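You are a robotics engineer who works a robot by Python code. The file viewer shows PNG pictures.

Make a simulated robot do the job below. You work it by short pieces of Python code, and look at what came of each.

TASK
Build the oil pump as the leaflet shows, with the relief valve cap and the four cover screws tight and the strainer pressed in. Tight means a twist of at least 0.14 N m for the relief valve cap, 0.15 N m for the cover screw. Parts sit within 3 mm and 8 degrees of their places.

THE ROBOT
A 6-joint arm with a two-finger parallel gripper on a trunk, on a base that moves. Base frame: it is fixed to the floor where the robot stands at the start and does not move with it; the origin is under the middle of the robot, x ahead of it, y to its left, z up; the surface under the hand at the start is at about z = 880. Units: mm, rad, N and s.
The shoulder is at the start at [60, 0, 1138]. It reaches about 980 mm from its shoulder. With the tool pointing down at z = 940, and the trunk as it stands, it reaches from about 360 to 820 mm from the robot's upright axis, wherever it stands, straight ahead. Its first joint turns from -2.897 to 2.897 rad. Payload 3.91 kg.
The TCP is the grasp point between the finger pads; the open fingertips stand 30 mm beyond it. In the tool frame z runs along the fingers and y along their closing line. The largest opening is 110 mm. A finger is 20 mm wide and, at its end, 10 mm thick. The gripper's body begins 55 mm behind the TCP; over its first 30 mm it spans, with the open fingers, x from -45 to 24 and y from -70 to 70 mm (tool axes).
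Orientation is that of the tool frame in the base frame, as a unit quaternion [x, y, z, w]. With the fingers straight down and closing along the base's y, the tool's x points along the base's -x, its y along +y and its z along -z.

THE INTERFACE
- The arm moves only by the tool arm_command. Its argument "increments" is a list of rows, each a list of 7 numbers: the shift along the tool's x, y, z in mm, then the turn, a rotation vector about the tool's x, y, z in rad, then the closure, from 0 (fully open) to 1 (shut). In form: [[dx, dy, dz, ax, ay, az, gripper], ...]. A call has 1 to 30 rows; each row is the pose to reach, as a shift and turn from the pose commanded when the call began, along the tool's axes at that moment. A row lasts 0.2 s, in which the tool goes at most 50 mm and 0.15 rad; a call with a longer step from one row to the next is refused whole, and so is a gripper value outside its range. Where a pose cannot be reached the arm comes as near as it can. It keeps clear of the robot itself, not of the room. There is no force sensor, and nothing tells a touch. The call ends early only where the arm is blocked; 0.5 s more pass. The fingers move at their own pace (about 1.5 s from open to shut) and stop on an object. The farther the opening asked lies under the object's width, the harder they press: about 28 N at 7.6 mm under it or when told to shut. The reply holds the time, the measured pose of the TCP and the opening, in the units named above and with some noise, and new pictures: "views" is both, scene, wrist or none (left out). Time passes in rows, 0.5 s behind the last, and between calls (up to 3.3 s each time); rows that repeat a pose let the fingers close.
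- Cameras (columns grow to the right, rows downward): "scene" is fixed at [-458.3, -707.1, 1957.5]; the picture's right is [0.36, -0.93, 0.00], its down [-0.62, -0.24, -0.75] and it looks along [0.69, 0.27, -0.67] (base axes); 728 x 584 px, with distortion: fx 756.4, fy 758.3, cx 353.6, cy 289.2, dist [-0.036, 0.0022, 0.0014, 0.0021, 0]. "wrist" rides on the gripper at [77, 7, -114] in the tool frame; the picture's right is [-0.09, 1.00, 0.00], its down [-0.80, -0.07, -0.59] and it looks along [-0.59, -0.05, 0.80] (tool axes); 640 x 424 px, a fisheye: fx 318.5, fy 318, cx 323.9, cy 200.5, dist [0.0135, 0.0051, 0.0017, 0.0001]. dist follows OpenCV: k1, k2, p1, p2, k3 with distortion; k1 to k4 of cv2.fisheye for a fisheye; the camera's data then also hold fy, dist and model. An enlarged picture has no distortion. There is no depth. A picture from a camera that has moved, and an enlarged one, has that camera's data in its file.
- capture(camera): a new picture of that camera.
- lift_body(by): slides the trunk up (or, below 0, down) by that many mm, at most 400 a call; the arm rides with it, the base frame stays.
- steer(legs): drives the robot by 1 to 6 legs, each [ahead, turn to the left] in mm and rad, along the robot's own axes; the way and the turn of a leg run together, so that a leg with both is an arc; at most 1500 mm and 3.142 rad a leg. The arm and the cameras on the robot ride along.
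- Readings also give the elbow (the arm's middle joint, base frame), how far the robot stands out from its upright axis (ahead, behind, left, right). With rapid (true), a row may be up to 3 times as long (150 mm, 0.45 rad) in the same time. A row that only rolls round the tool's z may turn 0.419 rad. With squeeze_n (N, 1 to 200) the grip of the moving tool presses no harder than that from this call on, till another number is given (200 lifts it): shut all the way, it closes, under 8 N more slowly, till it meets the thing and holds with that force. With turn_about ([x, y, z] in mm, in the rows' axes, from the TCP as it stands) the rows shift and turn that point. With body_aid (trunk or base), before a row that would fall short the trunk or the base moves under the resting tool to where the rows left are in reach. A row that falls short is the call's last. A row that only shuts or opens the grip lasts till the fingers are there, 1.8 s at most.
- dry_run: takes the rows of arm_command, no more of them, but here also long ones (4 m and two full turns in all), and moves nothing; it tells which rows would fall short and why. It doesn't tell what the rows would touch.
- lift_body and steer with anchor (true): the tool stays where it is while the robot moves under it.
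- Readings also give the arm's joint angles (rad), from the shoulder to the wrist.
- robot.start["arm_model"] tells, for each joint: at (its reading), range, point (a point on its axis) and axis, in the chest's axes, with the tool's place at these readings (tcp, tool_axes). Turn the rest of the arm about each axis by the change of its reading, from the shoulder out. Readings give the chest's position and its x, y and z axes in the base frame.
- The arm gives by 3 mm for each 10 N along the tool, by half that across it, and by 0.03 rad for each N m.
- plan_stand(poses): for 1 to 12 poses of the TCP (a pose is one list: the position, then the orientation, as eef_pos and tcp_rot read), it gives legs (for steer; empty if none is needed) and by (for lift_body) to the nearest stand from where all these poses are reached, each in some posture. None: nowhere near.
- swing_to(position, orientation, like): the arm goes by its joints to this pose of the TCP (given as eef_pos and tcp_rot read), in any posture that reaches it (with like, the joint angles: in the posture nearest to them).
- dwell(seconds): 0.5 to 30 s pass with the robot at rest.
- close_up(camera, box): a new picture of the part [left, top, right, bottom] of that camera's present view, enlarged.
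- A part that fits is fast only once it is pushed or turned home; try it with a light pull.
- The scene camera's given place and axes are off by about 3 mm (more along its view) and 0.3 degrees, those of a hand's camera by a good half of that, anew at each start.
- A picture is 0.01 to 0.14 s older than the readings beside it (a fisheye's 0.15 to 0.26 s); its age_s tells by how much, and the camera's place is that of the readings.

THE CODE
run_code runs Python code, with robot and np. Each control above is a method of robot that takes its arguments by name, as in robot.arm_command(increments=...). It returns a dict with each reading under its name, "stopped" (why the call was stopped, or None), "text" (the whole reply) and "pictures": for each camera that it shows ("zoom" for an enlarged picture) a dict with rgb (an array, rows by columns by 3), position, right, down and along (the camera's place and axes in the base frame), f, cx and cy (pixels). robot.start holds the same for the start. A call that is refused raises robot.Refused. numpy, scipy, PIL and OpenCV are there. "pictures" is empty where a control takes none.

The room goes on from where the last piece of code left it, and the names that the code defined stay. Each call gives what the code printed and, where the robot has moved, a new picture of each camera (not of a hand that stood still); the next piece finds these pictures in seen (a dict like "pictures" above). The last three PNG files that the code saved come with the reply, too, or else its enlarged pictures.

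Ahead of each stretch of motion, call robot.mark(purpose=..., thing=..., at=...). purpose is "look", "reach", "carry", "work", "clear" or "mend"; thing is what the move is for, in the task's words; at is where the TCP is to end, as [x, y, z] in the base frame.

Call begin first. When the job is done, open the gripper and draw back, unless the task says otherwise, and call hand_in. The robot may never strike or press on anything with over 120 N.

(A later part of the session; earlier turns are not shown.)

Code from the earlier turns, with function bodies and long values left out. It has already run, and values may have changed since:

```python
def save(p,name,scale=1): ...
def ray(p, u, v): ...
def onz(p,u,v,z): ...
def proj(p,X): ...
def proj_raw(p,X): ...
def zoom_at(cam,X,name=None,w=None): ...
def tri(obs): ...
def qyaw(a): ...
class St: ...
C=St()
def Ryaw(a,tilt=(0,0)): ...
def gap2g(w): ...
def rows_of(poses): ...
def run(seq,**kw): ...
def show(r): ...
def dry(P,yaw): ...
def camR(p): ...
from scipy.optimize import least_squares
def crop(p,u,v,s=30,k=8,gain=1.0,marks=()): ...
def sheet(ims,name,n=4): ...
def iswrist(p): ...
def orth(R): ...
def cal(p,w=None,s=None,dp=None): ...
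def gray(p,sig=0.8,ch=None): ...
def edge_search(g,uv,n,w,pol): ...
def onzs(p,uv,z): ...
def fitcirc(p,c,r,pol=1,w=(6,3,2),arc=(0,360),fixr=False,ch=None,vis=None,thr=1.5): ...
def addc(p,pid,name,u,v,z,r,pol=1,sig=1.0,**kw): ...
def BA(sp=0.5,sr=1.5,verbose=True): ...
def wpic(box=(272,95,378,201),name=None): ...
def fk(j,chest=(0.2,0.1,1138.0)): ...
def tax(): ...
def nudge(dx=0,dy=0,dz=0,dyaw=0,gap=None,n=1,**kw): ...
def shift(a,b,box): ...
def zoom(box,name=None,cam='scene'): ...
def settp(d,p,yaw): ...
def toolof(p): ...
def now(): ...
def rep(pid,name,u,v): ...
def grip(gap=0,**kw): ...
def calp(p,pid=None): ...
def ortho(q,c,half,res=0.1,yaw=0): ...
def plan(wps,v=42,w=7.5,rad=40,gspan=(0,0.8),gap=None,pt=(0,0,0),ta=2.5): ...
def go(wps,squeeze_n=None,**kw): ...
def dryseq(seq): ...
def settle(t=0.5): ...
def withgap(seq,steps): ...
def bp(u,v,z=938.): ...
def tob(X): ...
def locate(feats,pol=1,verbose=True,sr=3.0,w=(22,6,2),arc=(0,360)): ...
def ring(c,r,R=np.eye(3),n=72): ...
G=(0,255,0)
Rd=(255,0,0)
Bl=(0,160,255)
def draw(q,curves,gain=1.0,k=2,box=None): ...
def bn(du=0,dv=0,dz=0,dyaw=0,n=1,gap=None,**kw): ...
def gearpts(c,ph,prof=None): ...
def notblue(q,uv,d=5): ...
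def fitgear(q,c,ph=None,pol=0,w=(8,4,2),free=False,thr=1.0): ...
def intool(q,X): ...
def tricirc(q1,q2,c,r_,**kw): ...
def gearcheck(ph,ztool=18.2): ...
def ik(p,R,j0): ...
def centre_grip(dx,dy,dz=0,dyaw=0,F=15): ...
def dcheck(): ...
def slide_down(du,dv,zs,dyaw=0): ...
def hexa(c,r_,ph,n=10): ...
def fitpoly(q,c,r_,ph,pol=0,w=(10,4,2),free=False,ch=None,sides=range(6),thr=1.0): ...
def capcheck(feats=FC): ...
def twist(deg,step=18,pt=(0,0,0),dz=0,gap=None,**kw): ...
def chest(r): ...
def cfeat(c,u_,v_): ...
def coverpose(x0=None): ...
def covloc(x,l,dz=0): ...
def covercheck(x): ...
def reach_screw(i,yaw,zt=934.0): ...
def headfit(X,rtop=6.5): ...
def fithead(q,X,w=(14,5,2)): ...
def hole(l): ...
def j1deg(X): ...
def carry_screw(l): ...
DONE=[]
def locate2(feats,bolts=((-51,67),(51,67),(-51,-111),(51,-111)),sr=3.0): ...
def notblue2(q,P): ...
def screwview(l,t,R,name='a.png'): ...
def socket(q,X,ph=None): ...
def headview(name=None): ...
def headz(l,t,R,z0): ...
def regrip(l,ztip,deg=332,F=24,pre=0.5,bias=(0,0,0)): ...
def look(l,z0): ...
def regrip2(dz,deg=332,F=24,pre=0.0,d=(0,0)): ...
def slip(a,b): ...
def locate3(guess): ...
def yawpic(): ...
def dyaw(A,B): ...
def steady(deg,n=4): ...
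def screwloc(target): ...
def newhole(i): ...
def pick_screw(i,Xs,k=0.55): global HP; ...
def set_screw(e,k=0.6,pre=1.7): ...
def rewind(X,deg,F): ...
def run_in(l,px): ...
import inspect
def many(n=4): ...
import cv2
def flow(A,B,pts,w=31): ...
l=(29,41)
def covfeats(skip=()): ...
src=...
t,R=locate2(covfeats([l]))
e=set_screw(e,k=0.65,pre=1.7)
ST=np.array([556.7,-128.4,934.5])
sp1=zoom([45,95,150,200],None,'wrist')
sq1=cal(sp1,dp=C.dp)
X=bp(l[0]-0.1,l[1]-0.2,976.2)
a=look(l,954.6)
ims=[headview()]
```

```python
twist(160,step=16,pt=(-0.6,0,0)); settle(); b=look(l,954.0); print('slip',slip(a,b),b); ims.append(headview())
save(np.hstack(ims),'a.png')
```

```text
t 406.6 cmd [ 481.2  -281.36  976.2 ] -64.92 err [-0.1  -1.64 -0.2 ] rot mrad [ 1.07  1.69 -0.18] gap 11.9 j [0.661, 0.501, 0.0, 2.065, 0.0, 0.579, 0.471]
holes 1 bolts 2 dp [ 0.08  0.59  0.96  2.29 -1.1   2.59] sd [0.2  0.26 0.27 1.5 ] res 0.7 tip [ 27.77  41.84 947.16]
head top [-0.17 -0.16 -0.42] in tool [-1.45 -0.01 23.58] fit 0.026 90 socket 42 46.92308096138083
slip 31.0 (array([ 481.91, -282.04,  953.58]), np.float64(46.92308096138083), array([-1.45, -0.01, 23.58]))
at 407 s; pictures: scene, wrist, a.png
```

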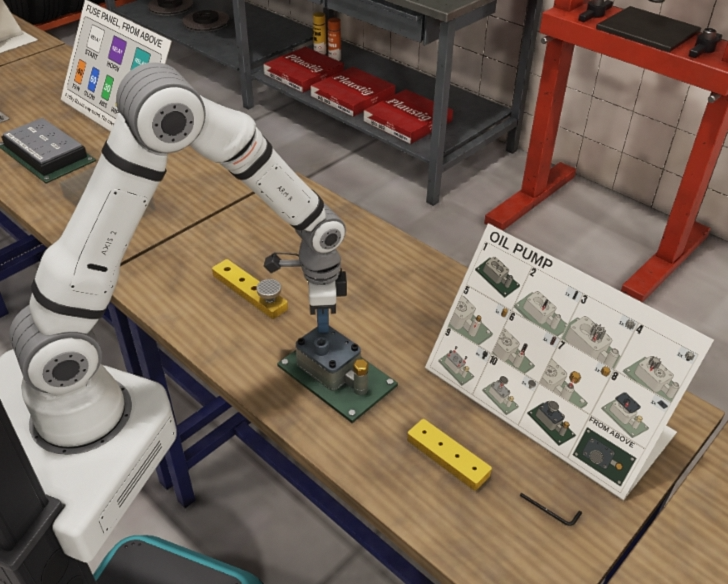

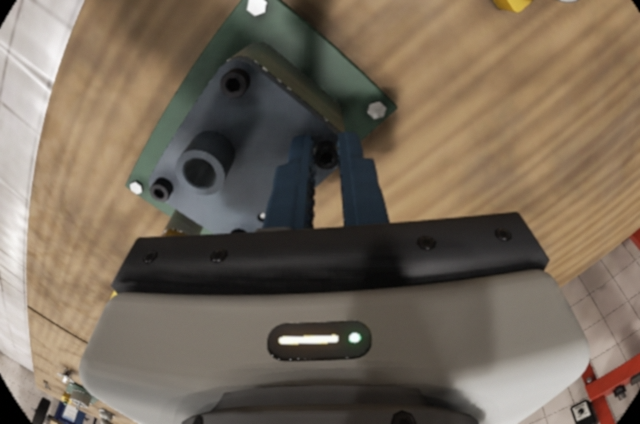

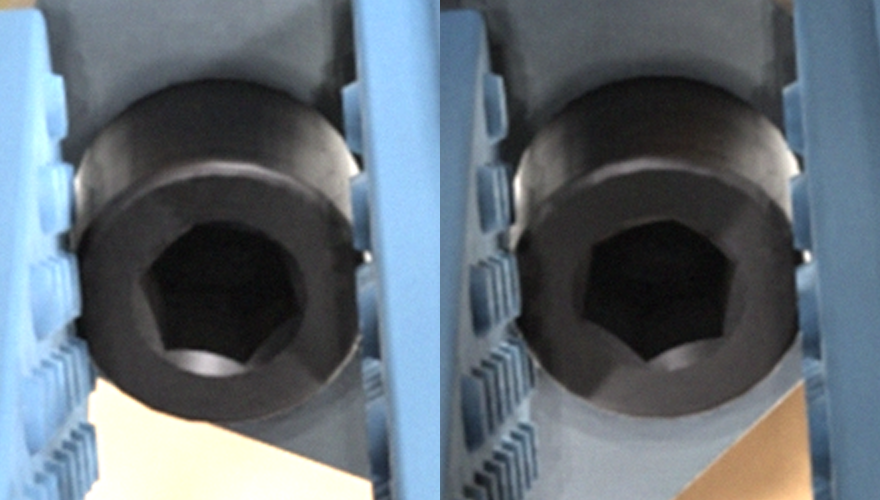

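```python
a=b; ims=[headview()]
twist(30,step=10,pt=(-1.0,0,0)); settle(); b=look(l,954.0); print('slip',slip(a,b),b); ims.append(headview())
save(np.hstack(ims),'a.png')
A,pa=many()
# strainer measurements from the scene camera
z=zoom_at('scene',ST-[0,0,14],None,w=60); zq=cal(z); save(draw(zq,[(ring(ST,23),G),(ring(ST-[0,0,8.5],23),G),(ring(ST-[0,0,32.5],11),Rd)],1.5),'s2.png')
```

```text
t 408.3 cmd [ 481.71 -281.27  976.2 ] -94.92 err [ 0.49 -1.63 -0.2 ] rot mrad [2.95 2.7  2.46] gap 11.9 j [0.661, 0.503, 0.0, 2.059, 0.002, 0.585, 0.99]
holes 1 bolts 2 dp [ 0.22  0.82  1.34  0.75 -1.8   0.68] sd [0.13 0.31 0.32 2.06] res 1.3 tip [ 28.28  42.36 947.54]
head top [-0.31 -0.08 -0.32] in tool [-1.49 -0.04 23.86] fit 0.045 83 socket 41 15.923080961380833
slip 29.0 (array([ 481.81, -281.91,  953.68]), np.float64(15.923080961380833), array([-1.49, -0.04, 23.86]))
at 409 s; pictures: scene, wrist, a.png, s2.png
```

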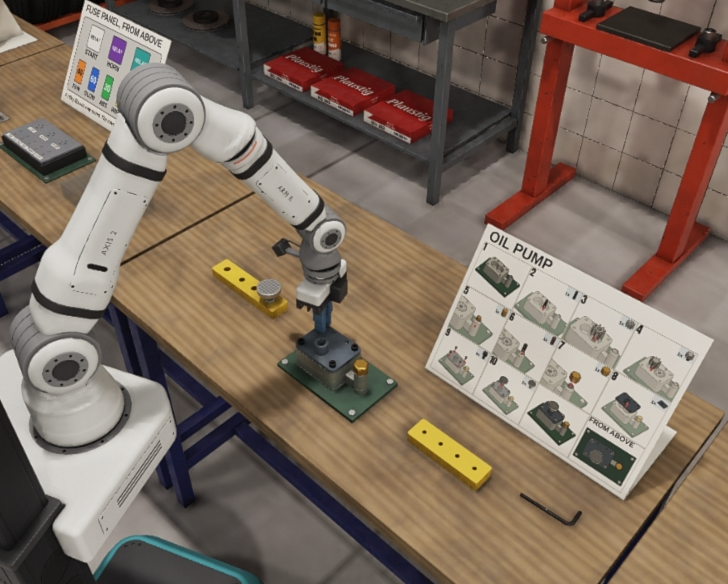

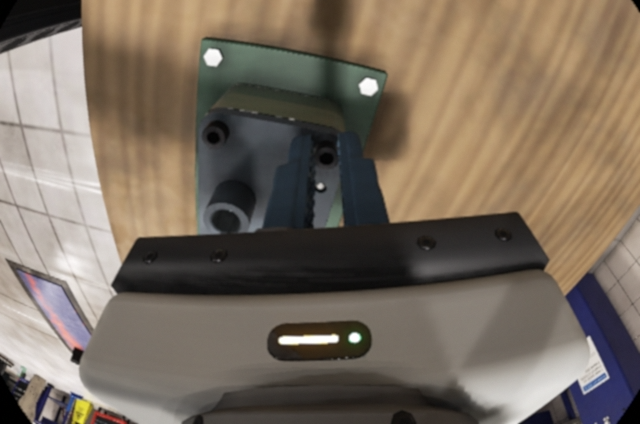

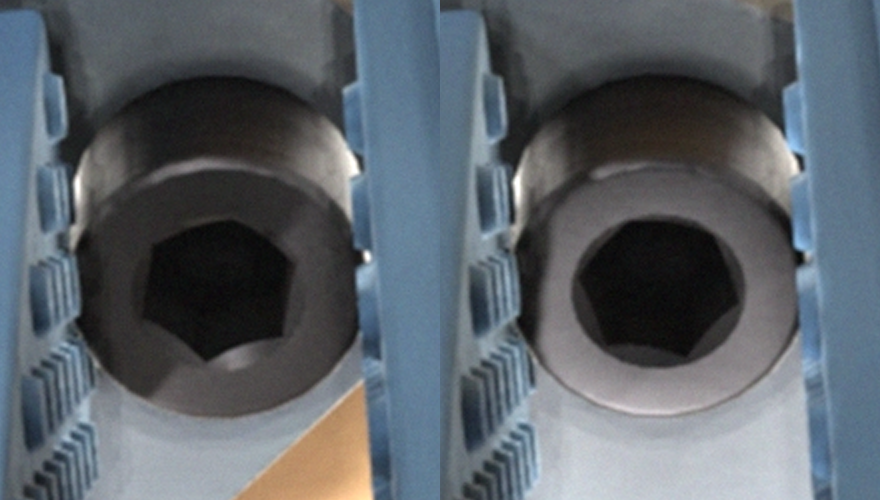

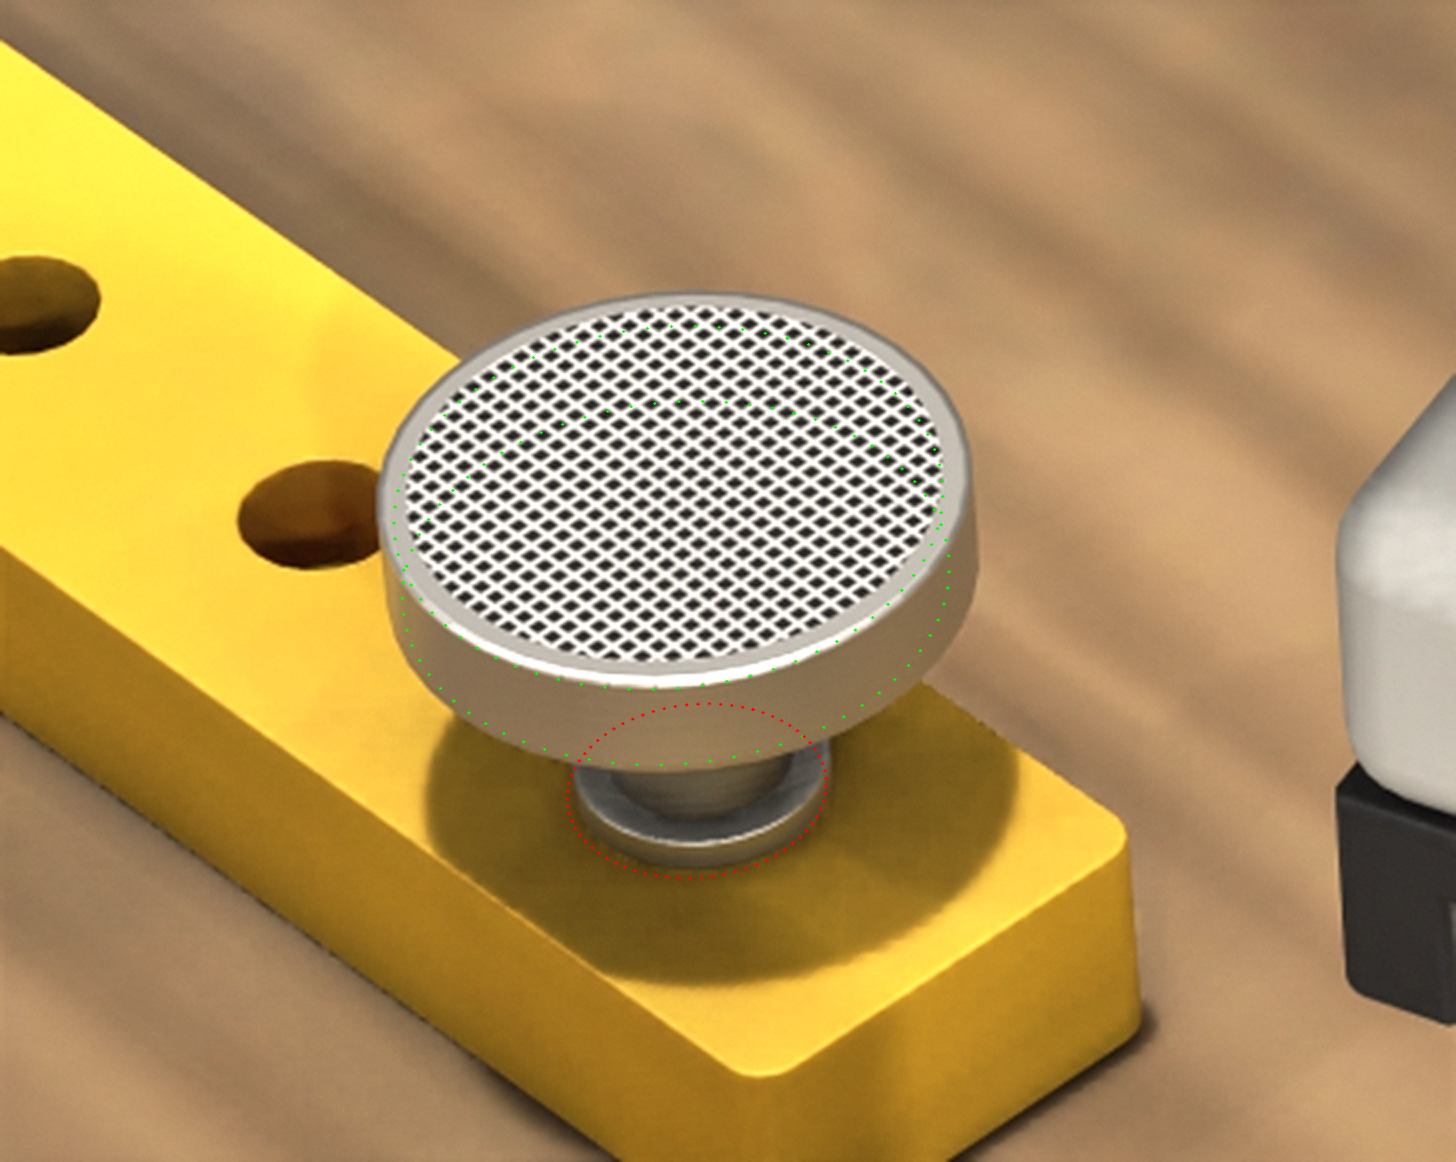

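```python
def fitdisc(qs,x0,free=(0,1,2,3,4),ws=(30,10,4),pol=0,thr=0.8,skip=None):
    """cylinder's silhouette: x=(cx,cy,ztop,r,h)"""
    x=np.array(x0,float); gs=[gray(q,1.0) for q in qs]
    for ww in ws:
        obs=[]
        for q,g in zip(qs,gs):
            d=(q['position']-x[:3])[:2]; a0=np.arctan2(d[1],d[0])
            a=np.r_[a0+np.radians(np.linspace(-70,70,50)),a0+np.pi+np.radians(np.linspace(-85,85,60))]; bot=np.r_[np.ones(50),np.zeros(60)]
            E=np.c_[np.cos(a),np.sin(a),0*a]
            mod=lambda x,E=E,bot=bot:x[:3]+x[3]*E-(bot*(x[4]-0.6)+0.4)[:,None]*[0,0,1]
            uv=proj(q,mod(x)); t=proj(q,mod(x)+0.1*np.c_[-E[:,1],E[:,0],0*a])-uv; n=np.c_[t[:,1],-t[:,0]]; n/=np.linalg.norm(n,axis=1)[:,None]; n*=np.sign(((proj(q,mod(x)+0.1*E)-uv)*n).sum(1))[:,None]
            e,st,ok=edge_search(g,uv,n,ww,pol); ok&=(st>thr)&notblue(q,e,2); sc=np.linalg.norm(t,axis=1).mean()*10
            obs.append((q,mod,e,n,ok,sc))
        fr=list(free)
        def f(y):
            xx=x.copy(); xx[fr]=y
            return np.concatenate([(((proj(q,mod(xx))-e)*n).sum(1)/sc)[ok] for q,mod,e,n,ok,sc in obs])
        o=least_squares(f,x[fr],loss='soft_l1',f_scale=0.08); x[fr]=o.x
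    return x,float(np.median(np.abs(o.fun))),len(o.fun)
x0=[557.2,-128.8,936,24.5,10]
xs,er,n=fitdisc([zq,sq1],x0,ws=(8,4,3)); print(xs,er,n)
cs=[(ring(xs[:3]-[0,0,.4],xs[3]),Rd),(ring(xs[:3]-[0,0,xs[4]-.2],xs[3]),Rd),(ring([xs[0],xs[1],902],11),G),(ring([xs[0],xs[1],905],11),G),(ring([xs[0],xs[1],905],8),Bl)]
a1=draw(zq,cs,1.5,1); a2=draw(sq1,cs,1.5,1); print(a1.shape,a2.shape)
save(np.hstack([a1[:580],a2[60:640]]),'a.png')
zoom([470,365,640,490],'leaf.png')
```

```text
[ 557.8  -128.45  933.93   25.05    7.94] 0.07536529778136523 138
(581, 728, 3) (640, 640, 3)
at 409 s; pictures: a.png, leaf.png
```

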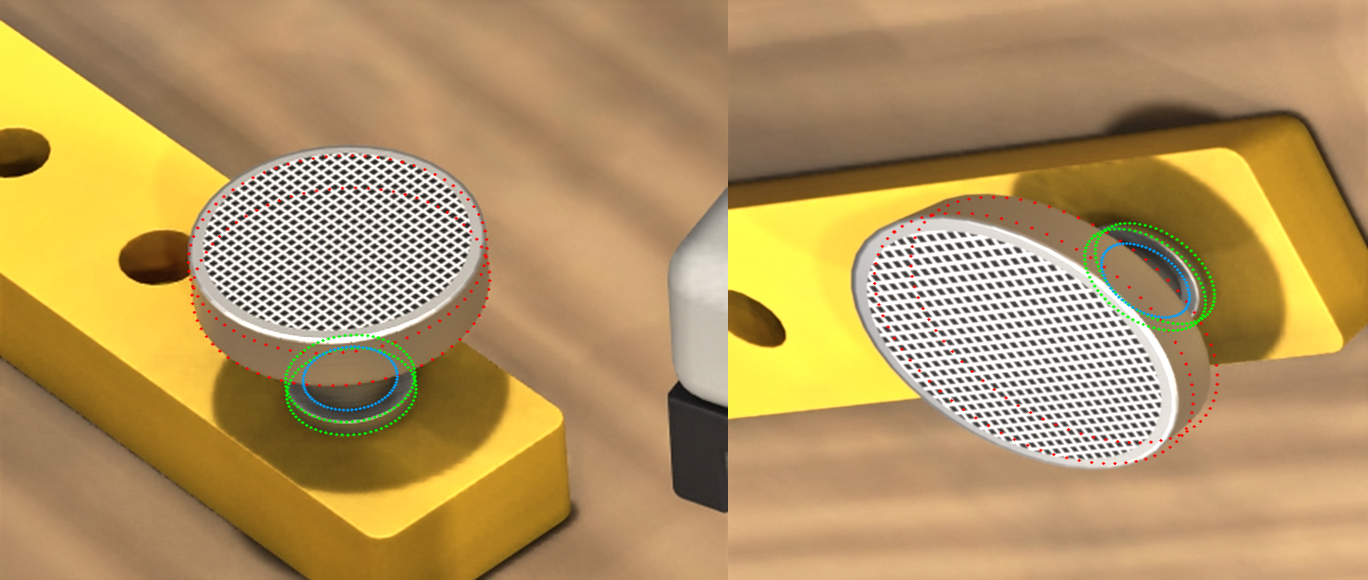

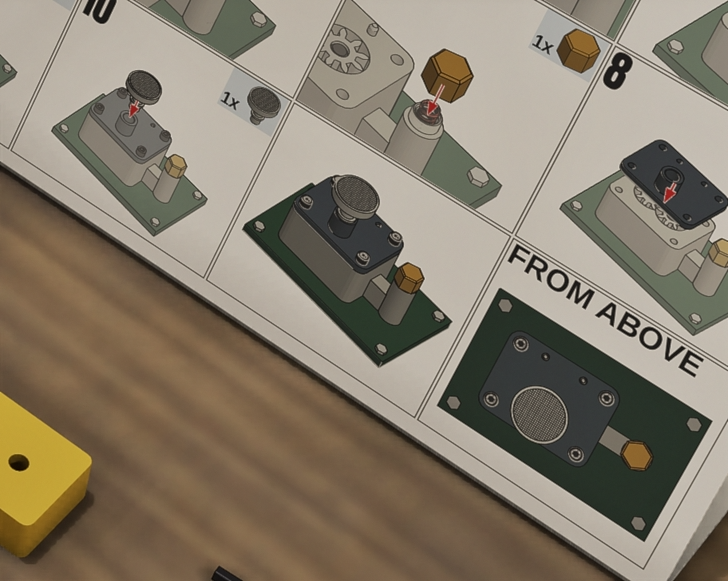

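```python
def cyl_out(q,x):
    a=np.radians(np.arange(0,360,2.)); E=np.c_[np.cos(a),np.sin(a),0*a]
    P=np.r_[x[:3]+x[3]*E-[0,0,.4],x[:3]+x[3]*E-[0,0,x[4]-.3]]
    return cv2.convexHull((proj(q,P)).astype(np.float32))
ptsS=np.array([(378,505),(972,480),(690,290),(670,772),(470,352),(890,346),(979,560),(395,630),(500,743),(880,712)])/2-0.25
ptsW=np.array([(247,680),(740,1060),(505,509),(965,870),(380,912),(700,557),(280,595),(560,1020),(870,1008),(830,636)])/2-0.25
def f(x): return np.r_[[cv2.pointPolygonTest(cyl_out(zq,x),tuple(map(float,p)),True) for p in ptsS],[cv2.pointPolygonTest(cyl_out(sq1,x),tuple(map(float,p)),True) for p in ptsW]]
o=least_squares(f,[557.3,-128,936,24.5,10],diff_step=1e-4,x_scale=1); xs=o.x; print(xs,o.fun.round(1))
cs=[(ring(xs[:3]-[0,0,.4],xs[3]),Rd),(ring(xs[:3]-[0,0,xs[4]-.2],xs[3]),Rd),(ring([xs[0],xs[1],902],11),G),(ring([xs[0],xs[1],905],11),G),(ring([xs[0],xs[1],905],8),Bl)]
a1=draw(zq,cs,1.5,1); a2=draw(sq1,cs,1.5,1)
save(np.hstack([a1[:580],a2[60:640]]),'a.png')
zoom([478,372,538,420],'leaf.png'); zoom([522,392,582,440],'leaf2.png')
```

```text
[ 558.66 -127.82  936.49   24.89   11.48] [ 2.  -1.3  4.4 -1.5  3.3  5.  -1.8  1.8 -2.3 -2.6 -3.1 -1.7  0.8  2.5 -3.1  2.8 -3.  -1.1  0.4  1.1]
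at 409 s; pictures: a.png, leaf.png, leaf2.png
```

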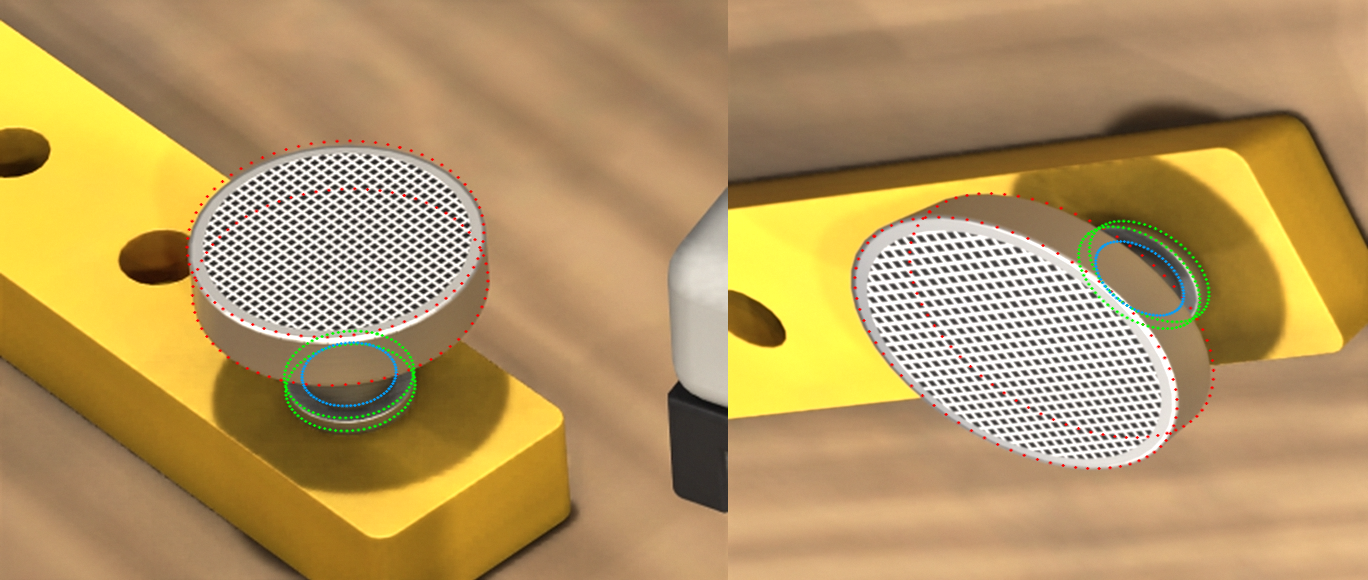

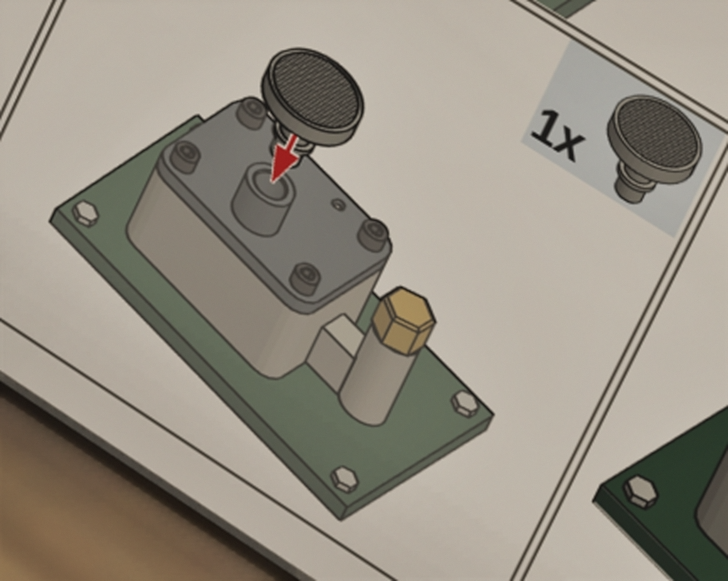

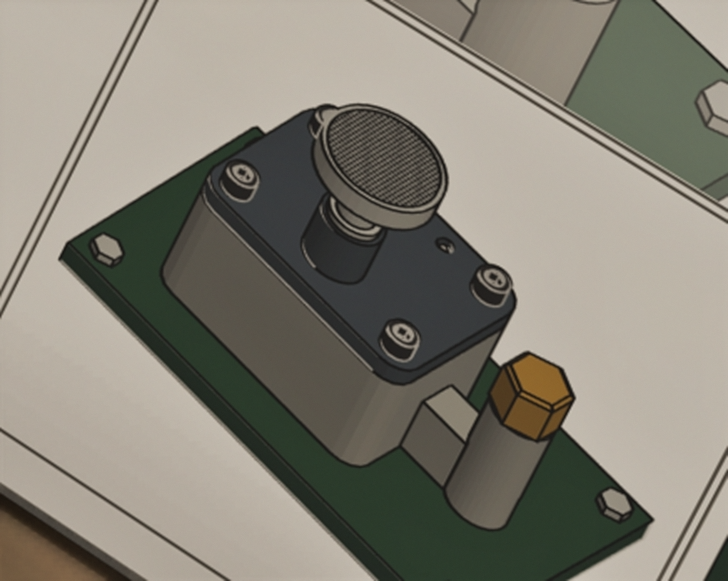

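```python
ST=np.array([558.0,-128.2,935.5])
robot.mark(purpose='clear',thing='cover screw',at=[float(x) for x in C.p])
grip(21); B,pb=many(); DONE.append(l)
pts=[(50,290),(75,345),(30,385),(80,408),(595,370),(600,300),(625,390),(212,57),(368,87),(213,132),(228,215)]
for p_,f_ in zip(pts,flow(A,B,pts)): print(p_,f_)
robot.mark(purpose='reach',thing='strainer',at=[558,-128.2,952])
p0=C.p.copy()
seq=plan([(p0[0],p0[1],1000,C.yaw-3),(ST[0],ST[1],1000,-150),(ST[0],ST[1],952,-155)],rad=22,v=36,w=8)
k=next(j for j,s_ in enumerate(seq) if s_[0][2]>988)
print(k,len(seq),seq[k][0])
r=run(withgap(seq,{k:63})); settle()
```

```text
t 410.1 cmd [ 481.71 -281.27  976.2 ] -94.92 err [0.39 0.37 0.4 ] rot mrad [0.12 2.83 2.46] gap 21.1 j [0.663, 0.503, 0.0, 2.063, -0.002, 0.579, 0.993]
(50, 290) [-0.05 -0.3 ]
(75, 345) [-0.26 -0.44]
(30, 385) [-0.06 -0.45]
(80, 408) [ 0.03 -0.47]
(595, 370) [-0.66 -1.47]
(600, 300) [-0.41 -1.56]
(625, 390) [-0.32  0.21]
(212, 57) [ 0.38 -1.45]
(368, 87) [ 0.32 -1.47]
(213, 132) [ 0.76 -1.54]
(228, 215) [ 0.97 -1.64]
1 11 [ 485.04 -274.57  997.5 ]
t 412.8 cmd [ 558.  -128.2  952. ] -155.0 err [ 1.6 -0.6  0.8] rot mrad [-0.87  3.91  1.22] gap 62.6 j [0.283, 0.55, 0.0, 2.072, -0.005, 0.522, 2.424]
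at 413 s; pictures: scene, wrist
```

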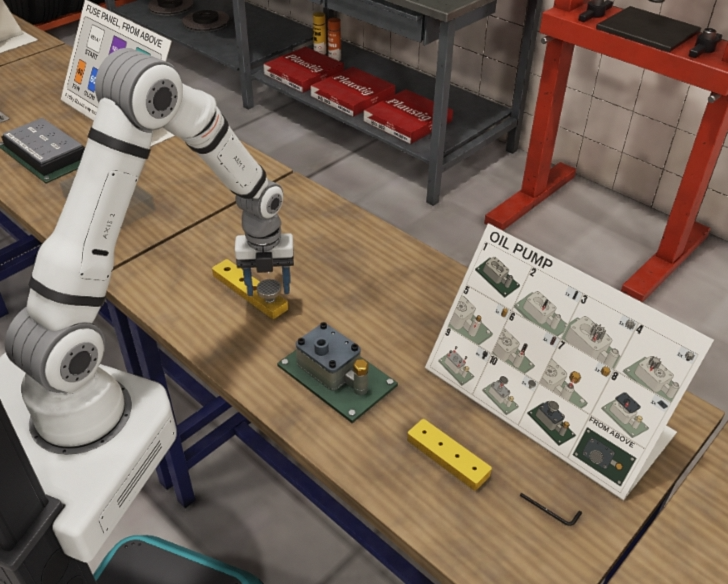

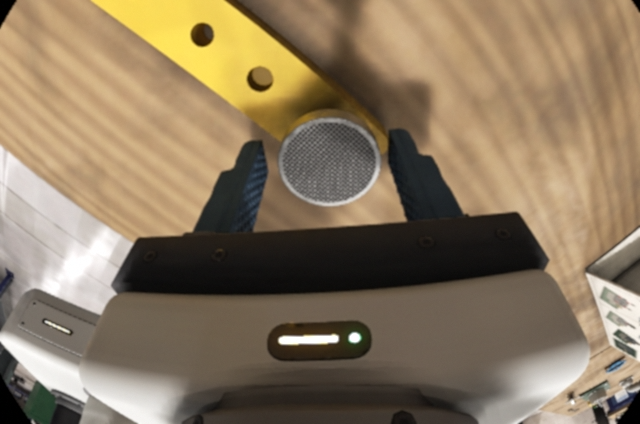

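```python
zoom([432,335,502,391],'leaf.png')
p=zoom([266,96,394,224],None,'wrist'); C.dp=np.zeros(6); q=cal(p,dp=C.dp)
z=zoom_at('scene',ST-[0,0,4],None,w=70); zq2=cal(z)
c=fitcirc(q,ST,24.6,pol=-1,w=(30,8,3),arc=(-155+180+60,-155+180+300)); print(c, intool(q,c[0]))
cs=[(ring(c[0],c[1]),Rd)]
save(np.hstack([draw(q,cs,1.5,1)[30:610],draw(zq2,[(ring(ST,24.7),Rd)],1.5,1)[:580]]),'a.png')
```

```text
(array([ 557.4 , -130.11,  935.5 ]), np.float64(24.52822439095971), 0.03513550689577016, 87) [-1.35  1.48 16.5 ]
at 413 s; pictures: leaf.png, a.png
```

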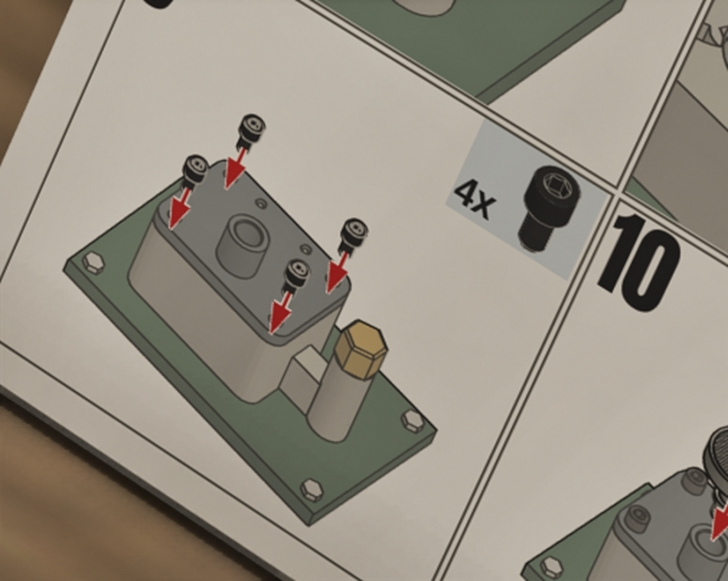

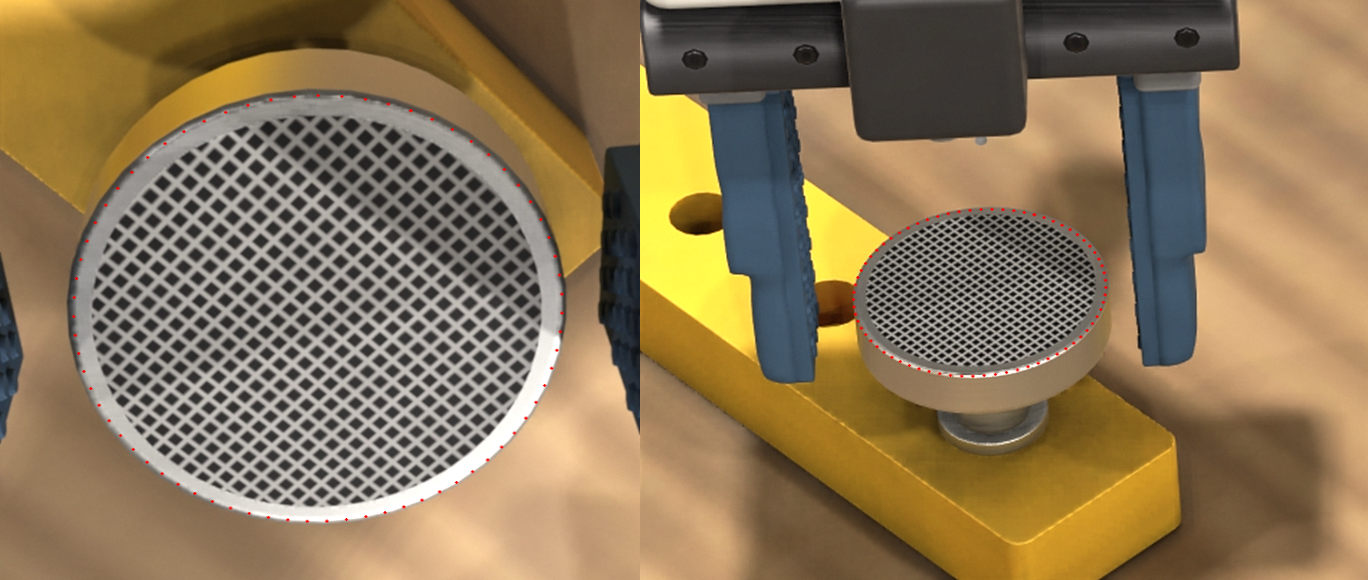

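```python
r=centre_grip(-1.1,1.1,-3.0,F=16); settle()
def disc(z0=None,r0=24.53):
    p=zoom([262,96,398,232],None,'wrist'); q=cal(p,dp=np.zeros(6))
    X=C.p+C.R.apply([0,0,14 if z0 is None else z0])
    a0=C.yaw+180
    c1=fitcirc(q,X,r0,pol=-1,w=(30,8,3),arc=(a0+115,a0+245))
    c=fitcirc(q,c1[0],r0,pol=-1,w=(8,4,3),arc=(a0+60,a0+300))
    # scale along the ray so that the radius is r0
    P=q['position']+(c[0]-q['position'])*r0/c[1]
    print('disc',c[1:],intool(q,c[0]),'scaled',intool(q,P)); return q,c,intool(q,P)
q,c,DP=disc()
z=zoom_at('scene',ST-[0,0,4],None,w=70); zq2=cal(z)
save(np.hstack([draw(q,[(ring(c[0],c[1]),Rd)],1.5,1)[30:610],draw(zq2,[(ring(ST,24.7),Rd)],1.5,1)[:580]]),'a.png')
```

```text
t 414.8 cmd [ 557.47 -129.66  949.  ] -155.0 err [0.83 0.16 0.  ] rot mrad [-2.82  3.47  3.17] gap 48.8 j [0.286, 0.557, 0.0, 2.073, -0.007, 0.517, 2.421]
disc (np.float64(24.41028656346202), 0.11392371646772759, 21) [-3.33  1.76 14.  ] scaled [-3.72  1.74 14.64]
at 415 s; pictures: scene, wrist, a.png
```

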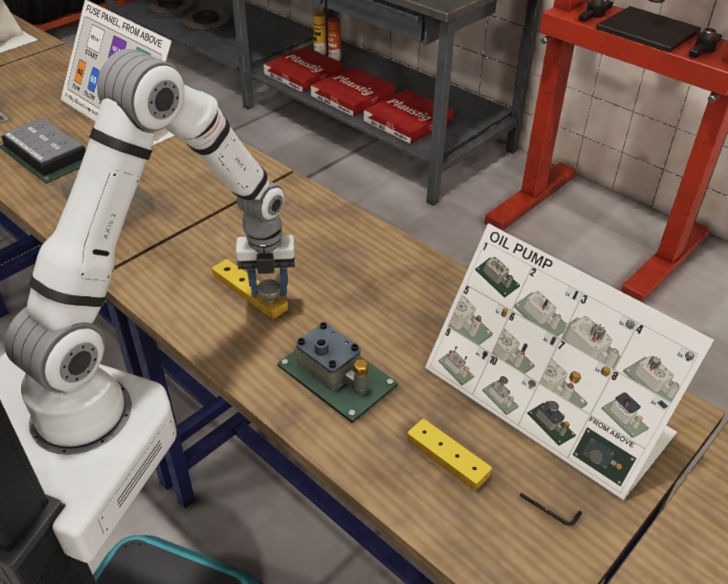

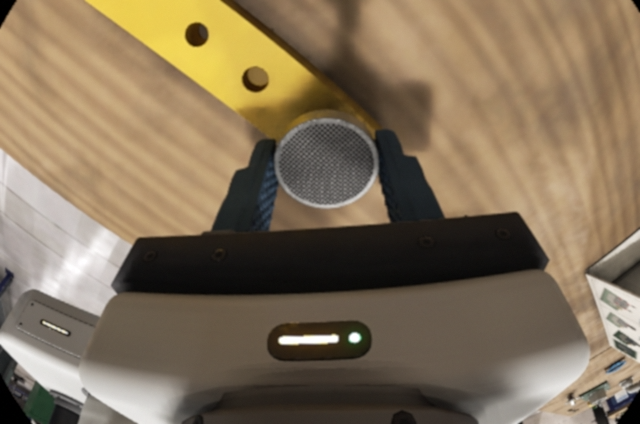

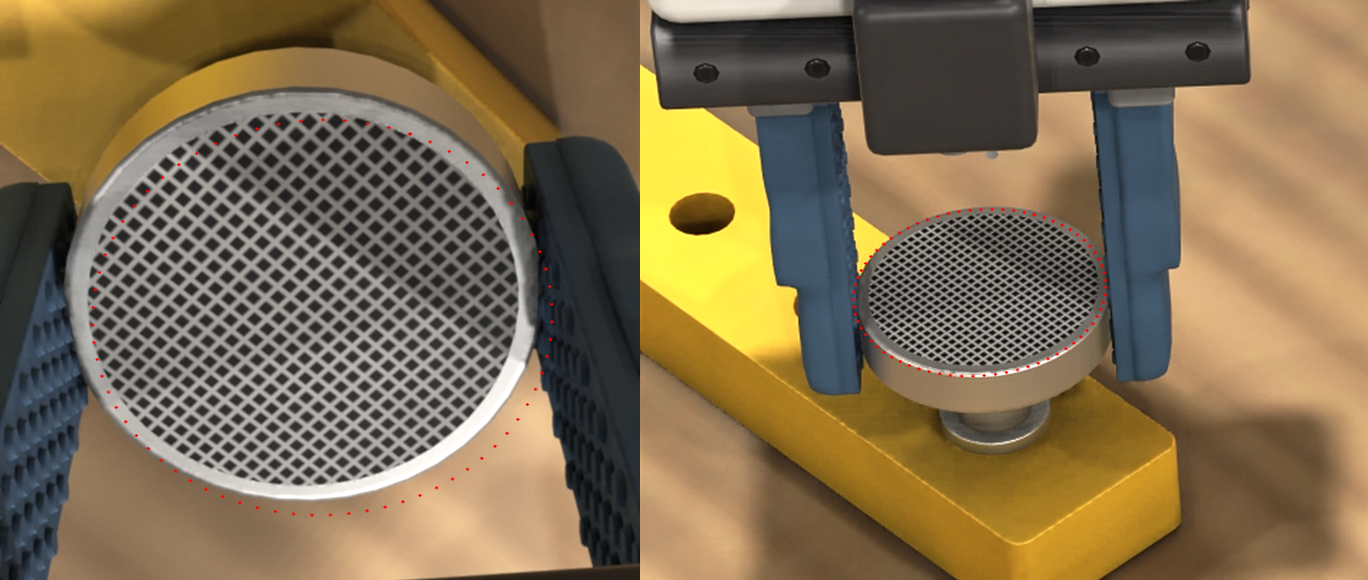

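```python
def disc(X0=(0,0,14),r0=24.53,w=(12,5,3)):
    p=zoom([262,96,398,232],None,'wrist'); q=cal(p,dp=np.zeros(6))
    X=C.p+C.R.apply(X0); a0=C.yaw+180
    c=fitcirc(q,X,r0,pol=-1,w=w,arc=(a0+40,a0+320))
    P=q['position']+(c[0]-q['position'])*r0/c[1]
    print('disc',c[1:],intool(q,c[0]),'scaled',intool(q,P)); return q,c,intool(q,P)
q,c,DP=disc()
# the rack's two free holes and the disc's lower rim, for the height
save(draw(q,[(ring(c[0],c[1]),Rd),(ring(c[0]-[0,0,9.7],c[1]+0.3),G)],1.5,2),'a.png')
```

```text
disc (np.float64(24.591641997146027), 0.02972522695028701, 81) [-0.62  0.05 14.  ] scaled [-0.43  0.07 13.67]
at 415 s; pictures: a.png
```

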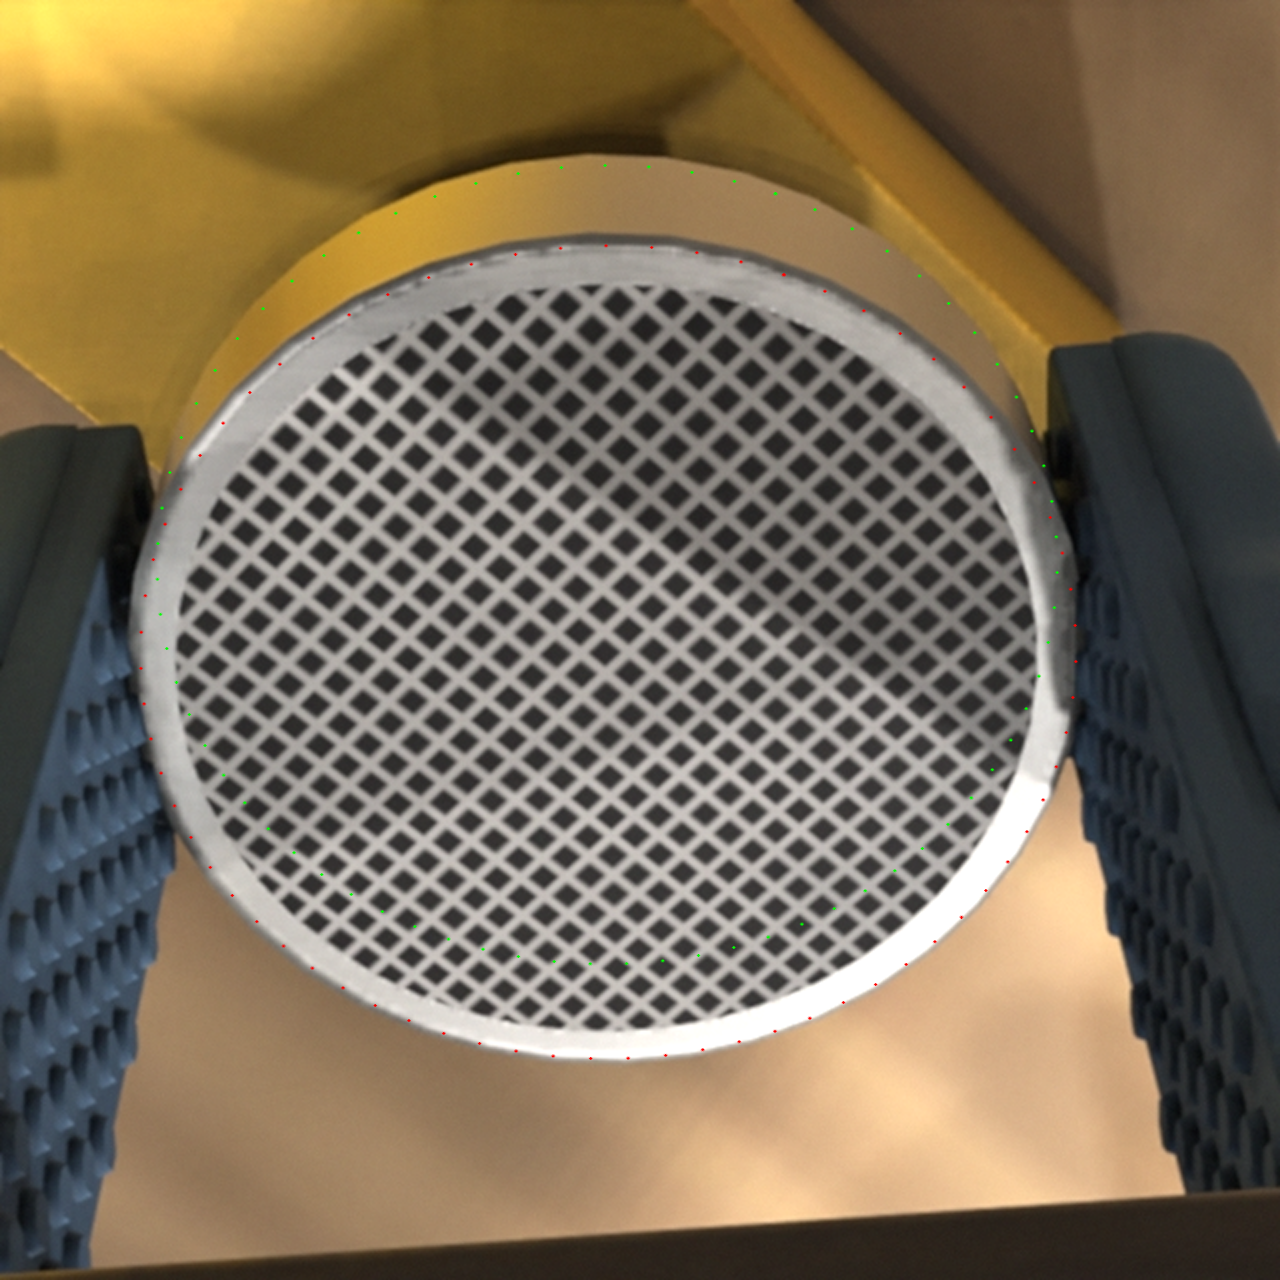

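```python
BO=bp(-17.1,-0.5,968); DP=np.array([-0.5,0,14.0])
robot.mark(purpose='carry',thing='strainer',at=[float(BO[0]),float(BO[1]),1016])
p0=C.p+C.R.apply([DP[0],0,0]); tg=BO[:2]-np.array([0.3,0.3])
seq=plan([(p0[0],p0[1],1058,-155),(tg[0],tg[1],1062,-155),(tg[0],tg[1],1038,-155)],rad=28,v=34,w=8,pt=(DP[0],0,0),ta=3)
r=run(seq); print(settle()['finger_gap'])
t,R=locate2(covfeats()); q,c,DP2=disc(X0=DP)
z=zoom_at('scene',BO+[0,0,20],None,w=64); zq2=cal(z)
ax=lambda d:t+R@(DP+[0,0,d])
cs=[(ring(ax(0),24.6),G),(ring(ax(33.5),11),G),(ring(ax(47.5),7.5),Bl),(ring(BO,13),Rd),(ring(BO,8.2),Rd)]
save(draw(zq2,cs,1.8,2),'a.png'); print(tob(ax(47.5)))
```

```text
t 418.4 cmd [ 423.71 -302.47 1038.  ] -155.0 err [ 0.59  0.27 -1.  ] rot mrad [-1.3   5.86  5.13] gap 48.7 j [0.78, 0.33, 0.0, 2.122, -0.007, 0.691, 1.925]
48.7
holes 4 bolts 2 dp [ 0.07  0.2   0.28 -0.56 -1.82  3.93] sd [0.21 0.18 0.27 1.03] res 0.6 tip [ -16.89   -0.3  1008.28]
disc (np.float64(24.600965253502885), 0.03705231677298926, 79) [-0.57  0.04 14.  ] scaled [-0.35  0.06 13.62]
[-17.16  -0.67 976.78]
at 419 s; pictures: scene, wrist, a.png
```

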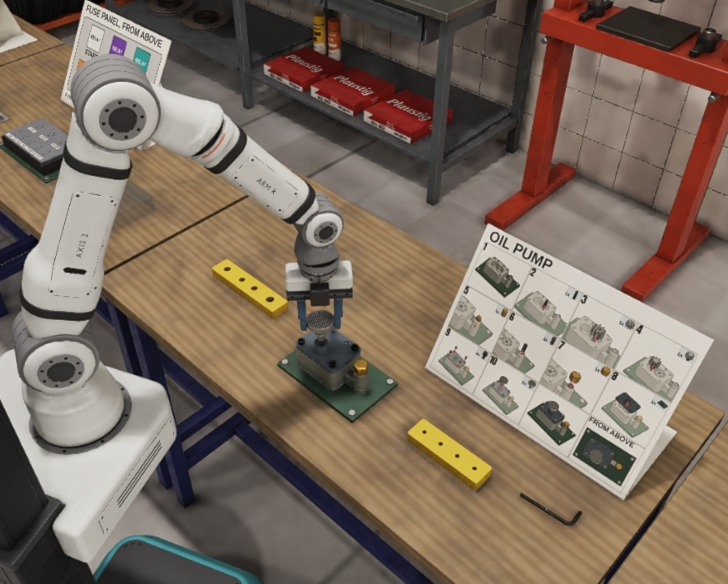

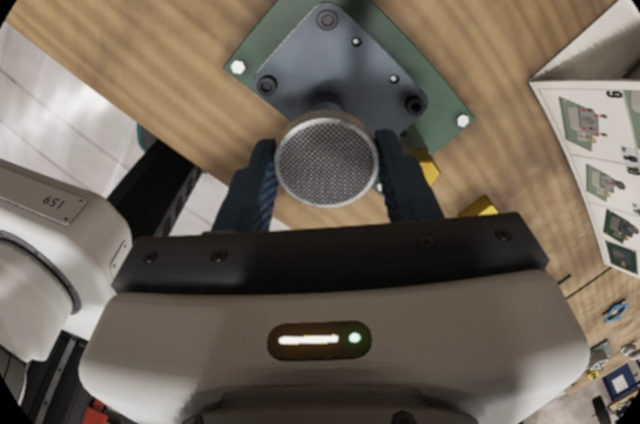

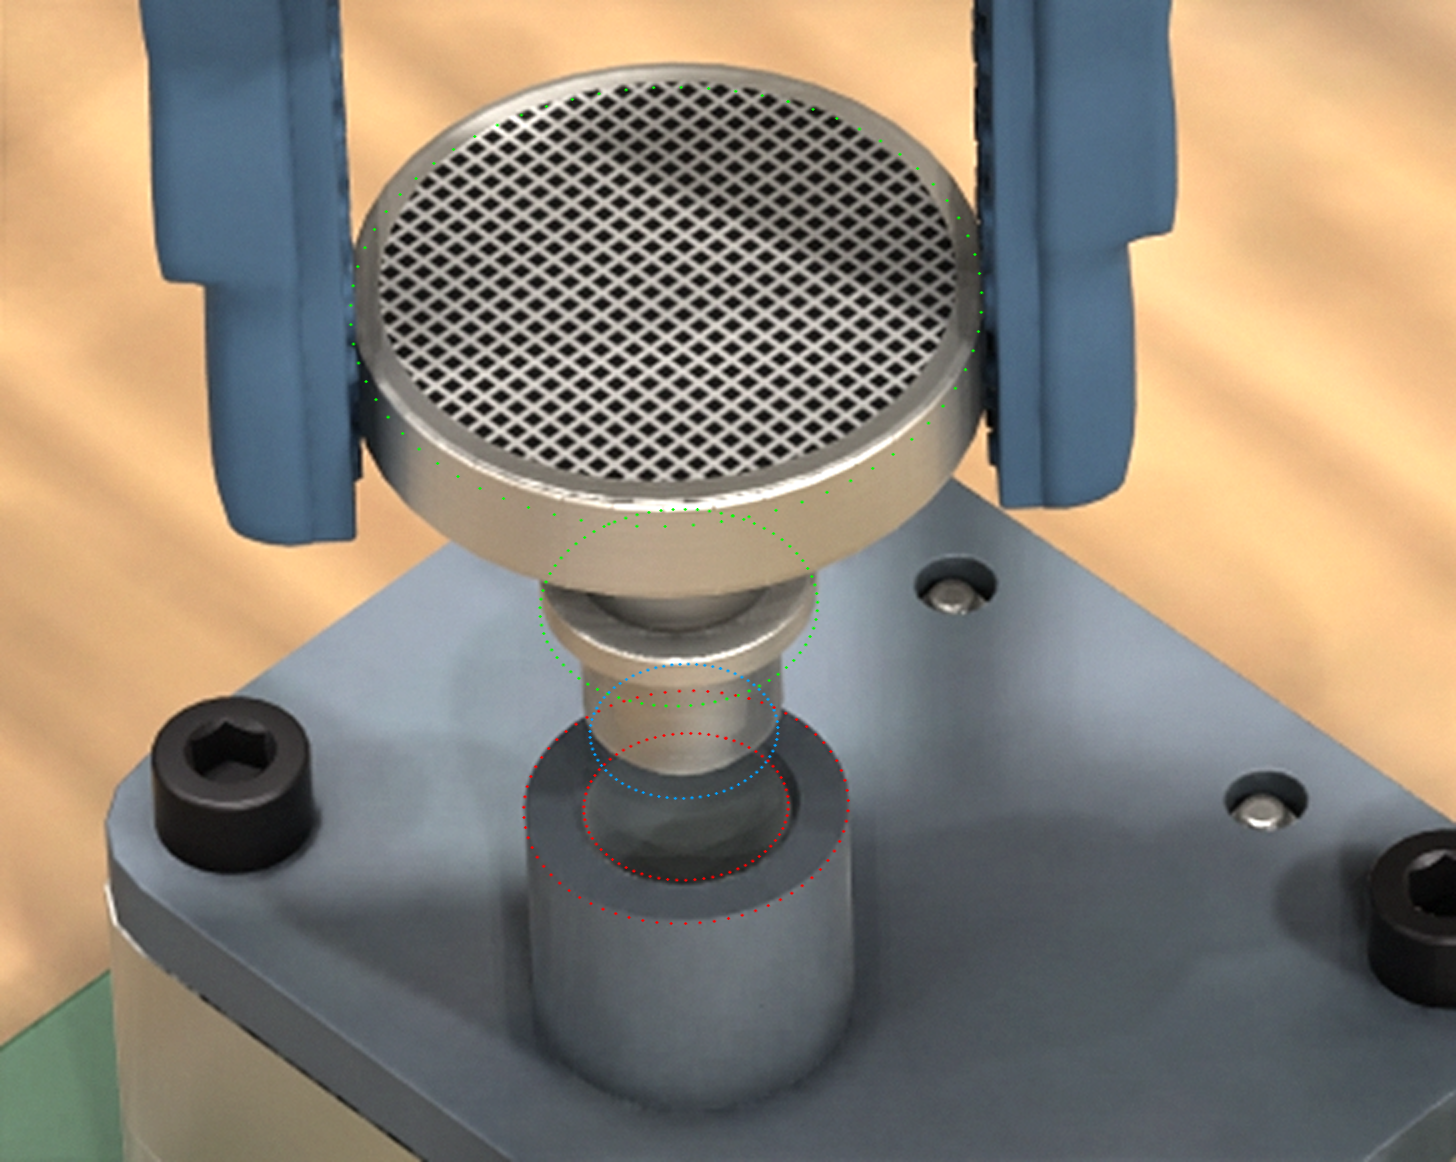

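```python
DP=np.array([0,0,13.0])
def stview(name='a.png',gain=1.8):
    t,R=locate2(covfeats()); q,c,DP2=disc(X0=DP)
    z=zoom_at('scene',BO+[0,0,14],None,w=56); zq2=cal(z)
    ax=lambda d:t+R@(DP+[0,0,d])
    cs=[(ring(ax(0),24.6),G),(ring(ax(33.5),11),G),(ring(BO,13),Rd)]
    save(draw(zq2,cs,gain,2),name); print('collar bottom',tob(ax(33.5)),'dpz',C.dp[2]); return zq2
ex,ey=tax(); d=-0.15*ex
zs=[2,5,8,9.5,10.7,12,14,16.5,19,21]
run([(C.p+d+[0,0,-z],C.yaw,C.g,C.tilt) for z in zs]); settle(); zA=stview()
```

```text
t 421.3 cmd [ 423.57 -302.54 1017.  ] -155.0 err [ 0.23 -0.76  0.5 ] rot mrad [-1.3   5.86  5.13] gap 48.7 j [0.782, 0.368, 0.0, 2.138, -0.009, 0.637, 1.927]
holes 5 bolts 2 dp [-0.23  0.35  0.69 -0.82 -1.77  4.15] sd [0.16 0.13 0.21 0.91] res 1.3 tip [-17.31  -0.4  987.69]
disc (np.float64(24.41633370135402), 0.035884622332385874, 79) [ 0.01  0.1  13.  ] scaled [-0.34  0.07 13.6 ]
collar bottom [-17.28  -0.41 971.19] dpz 0.6944103569796777
at 422 s; pictures: scene, wrist, a.png
```

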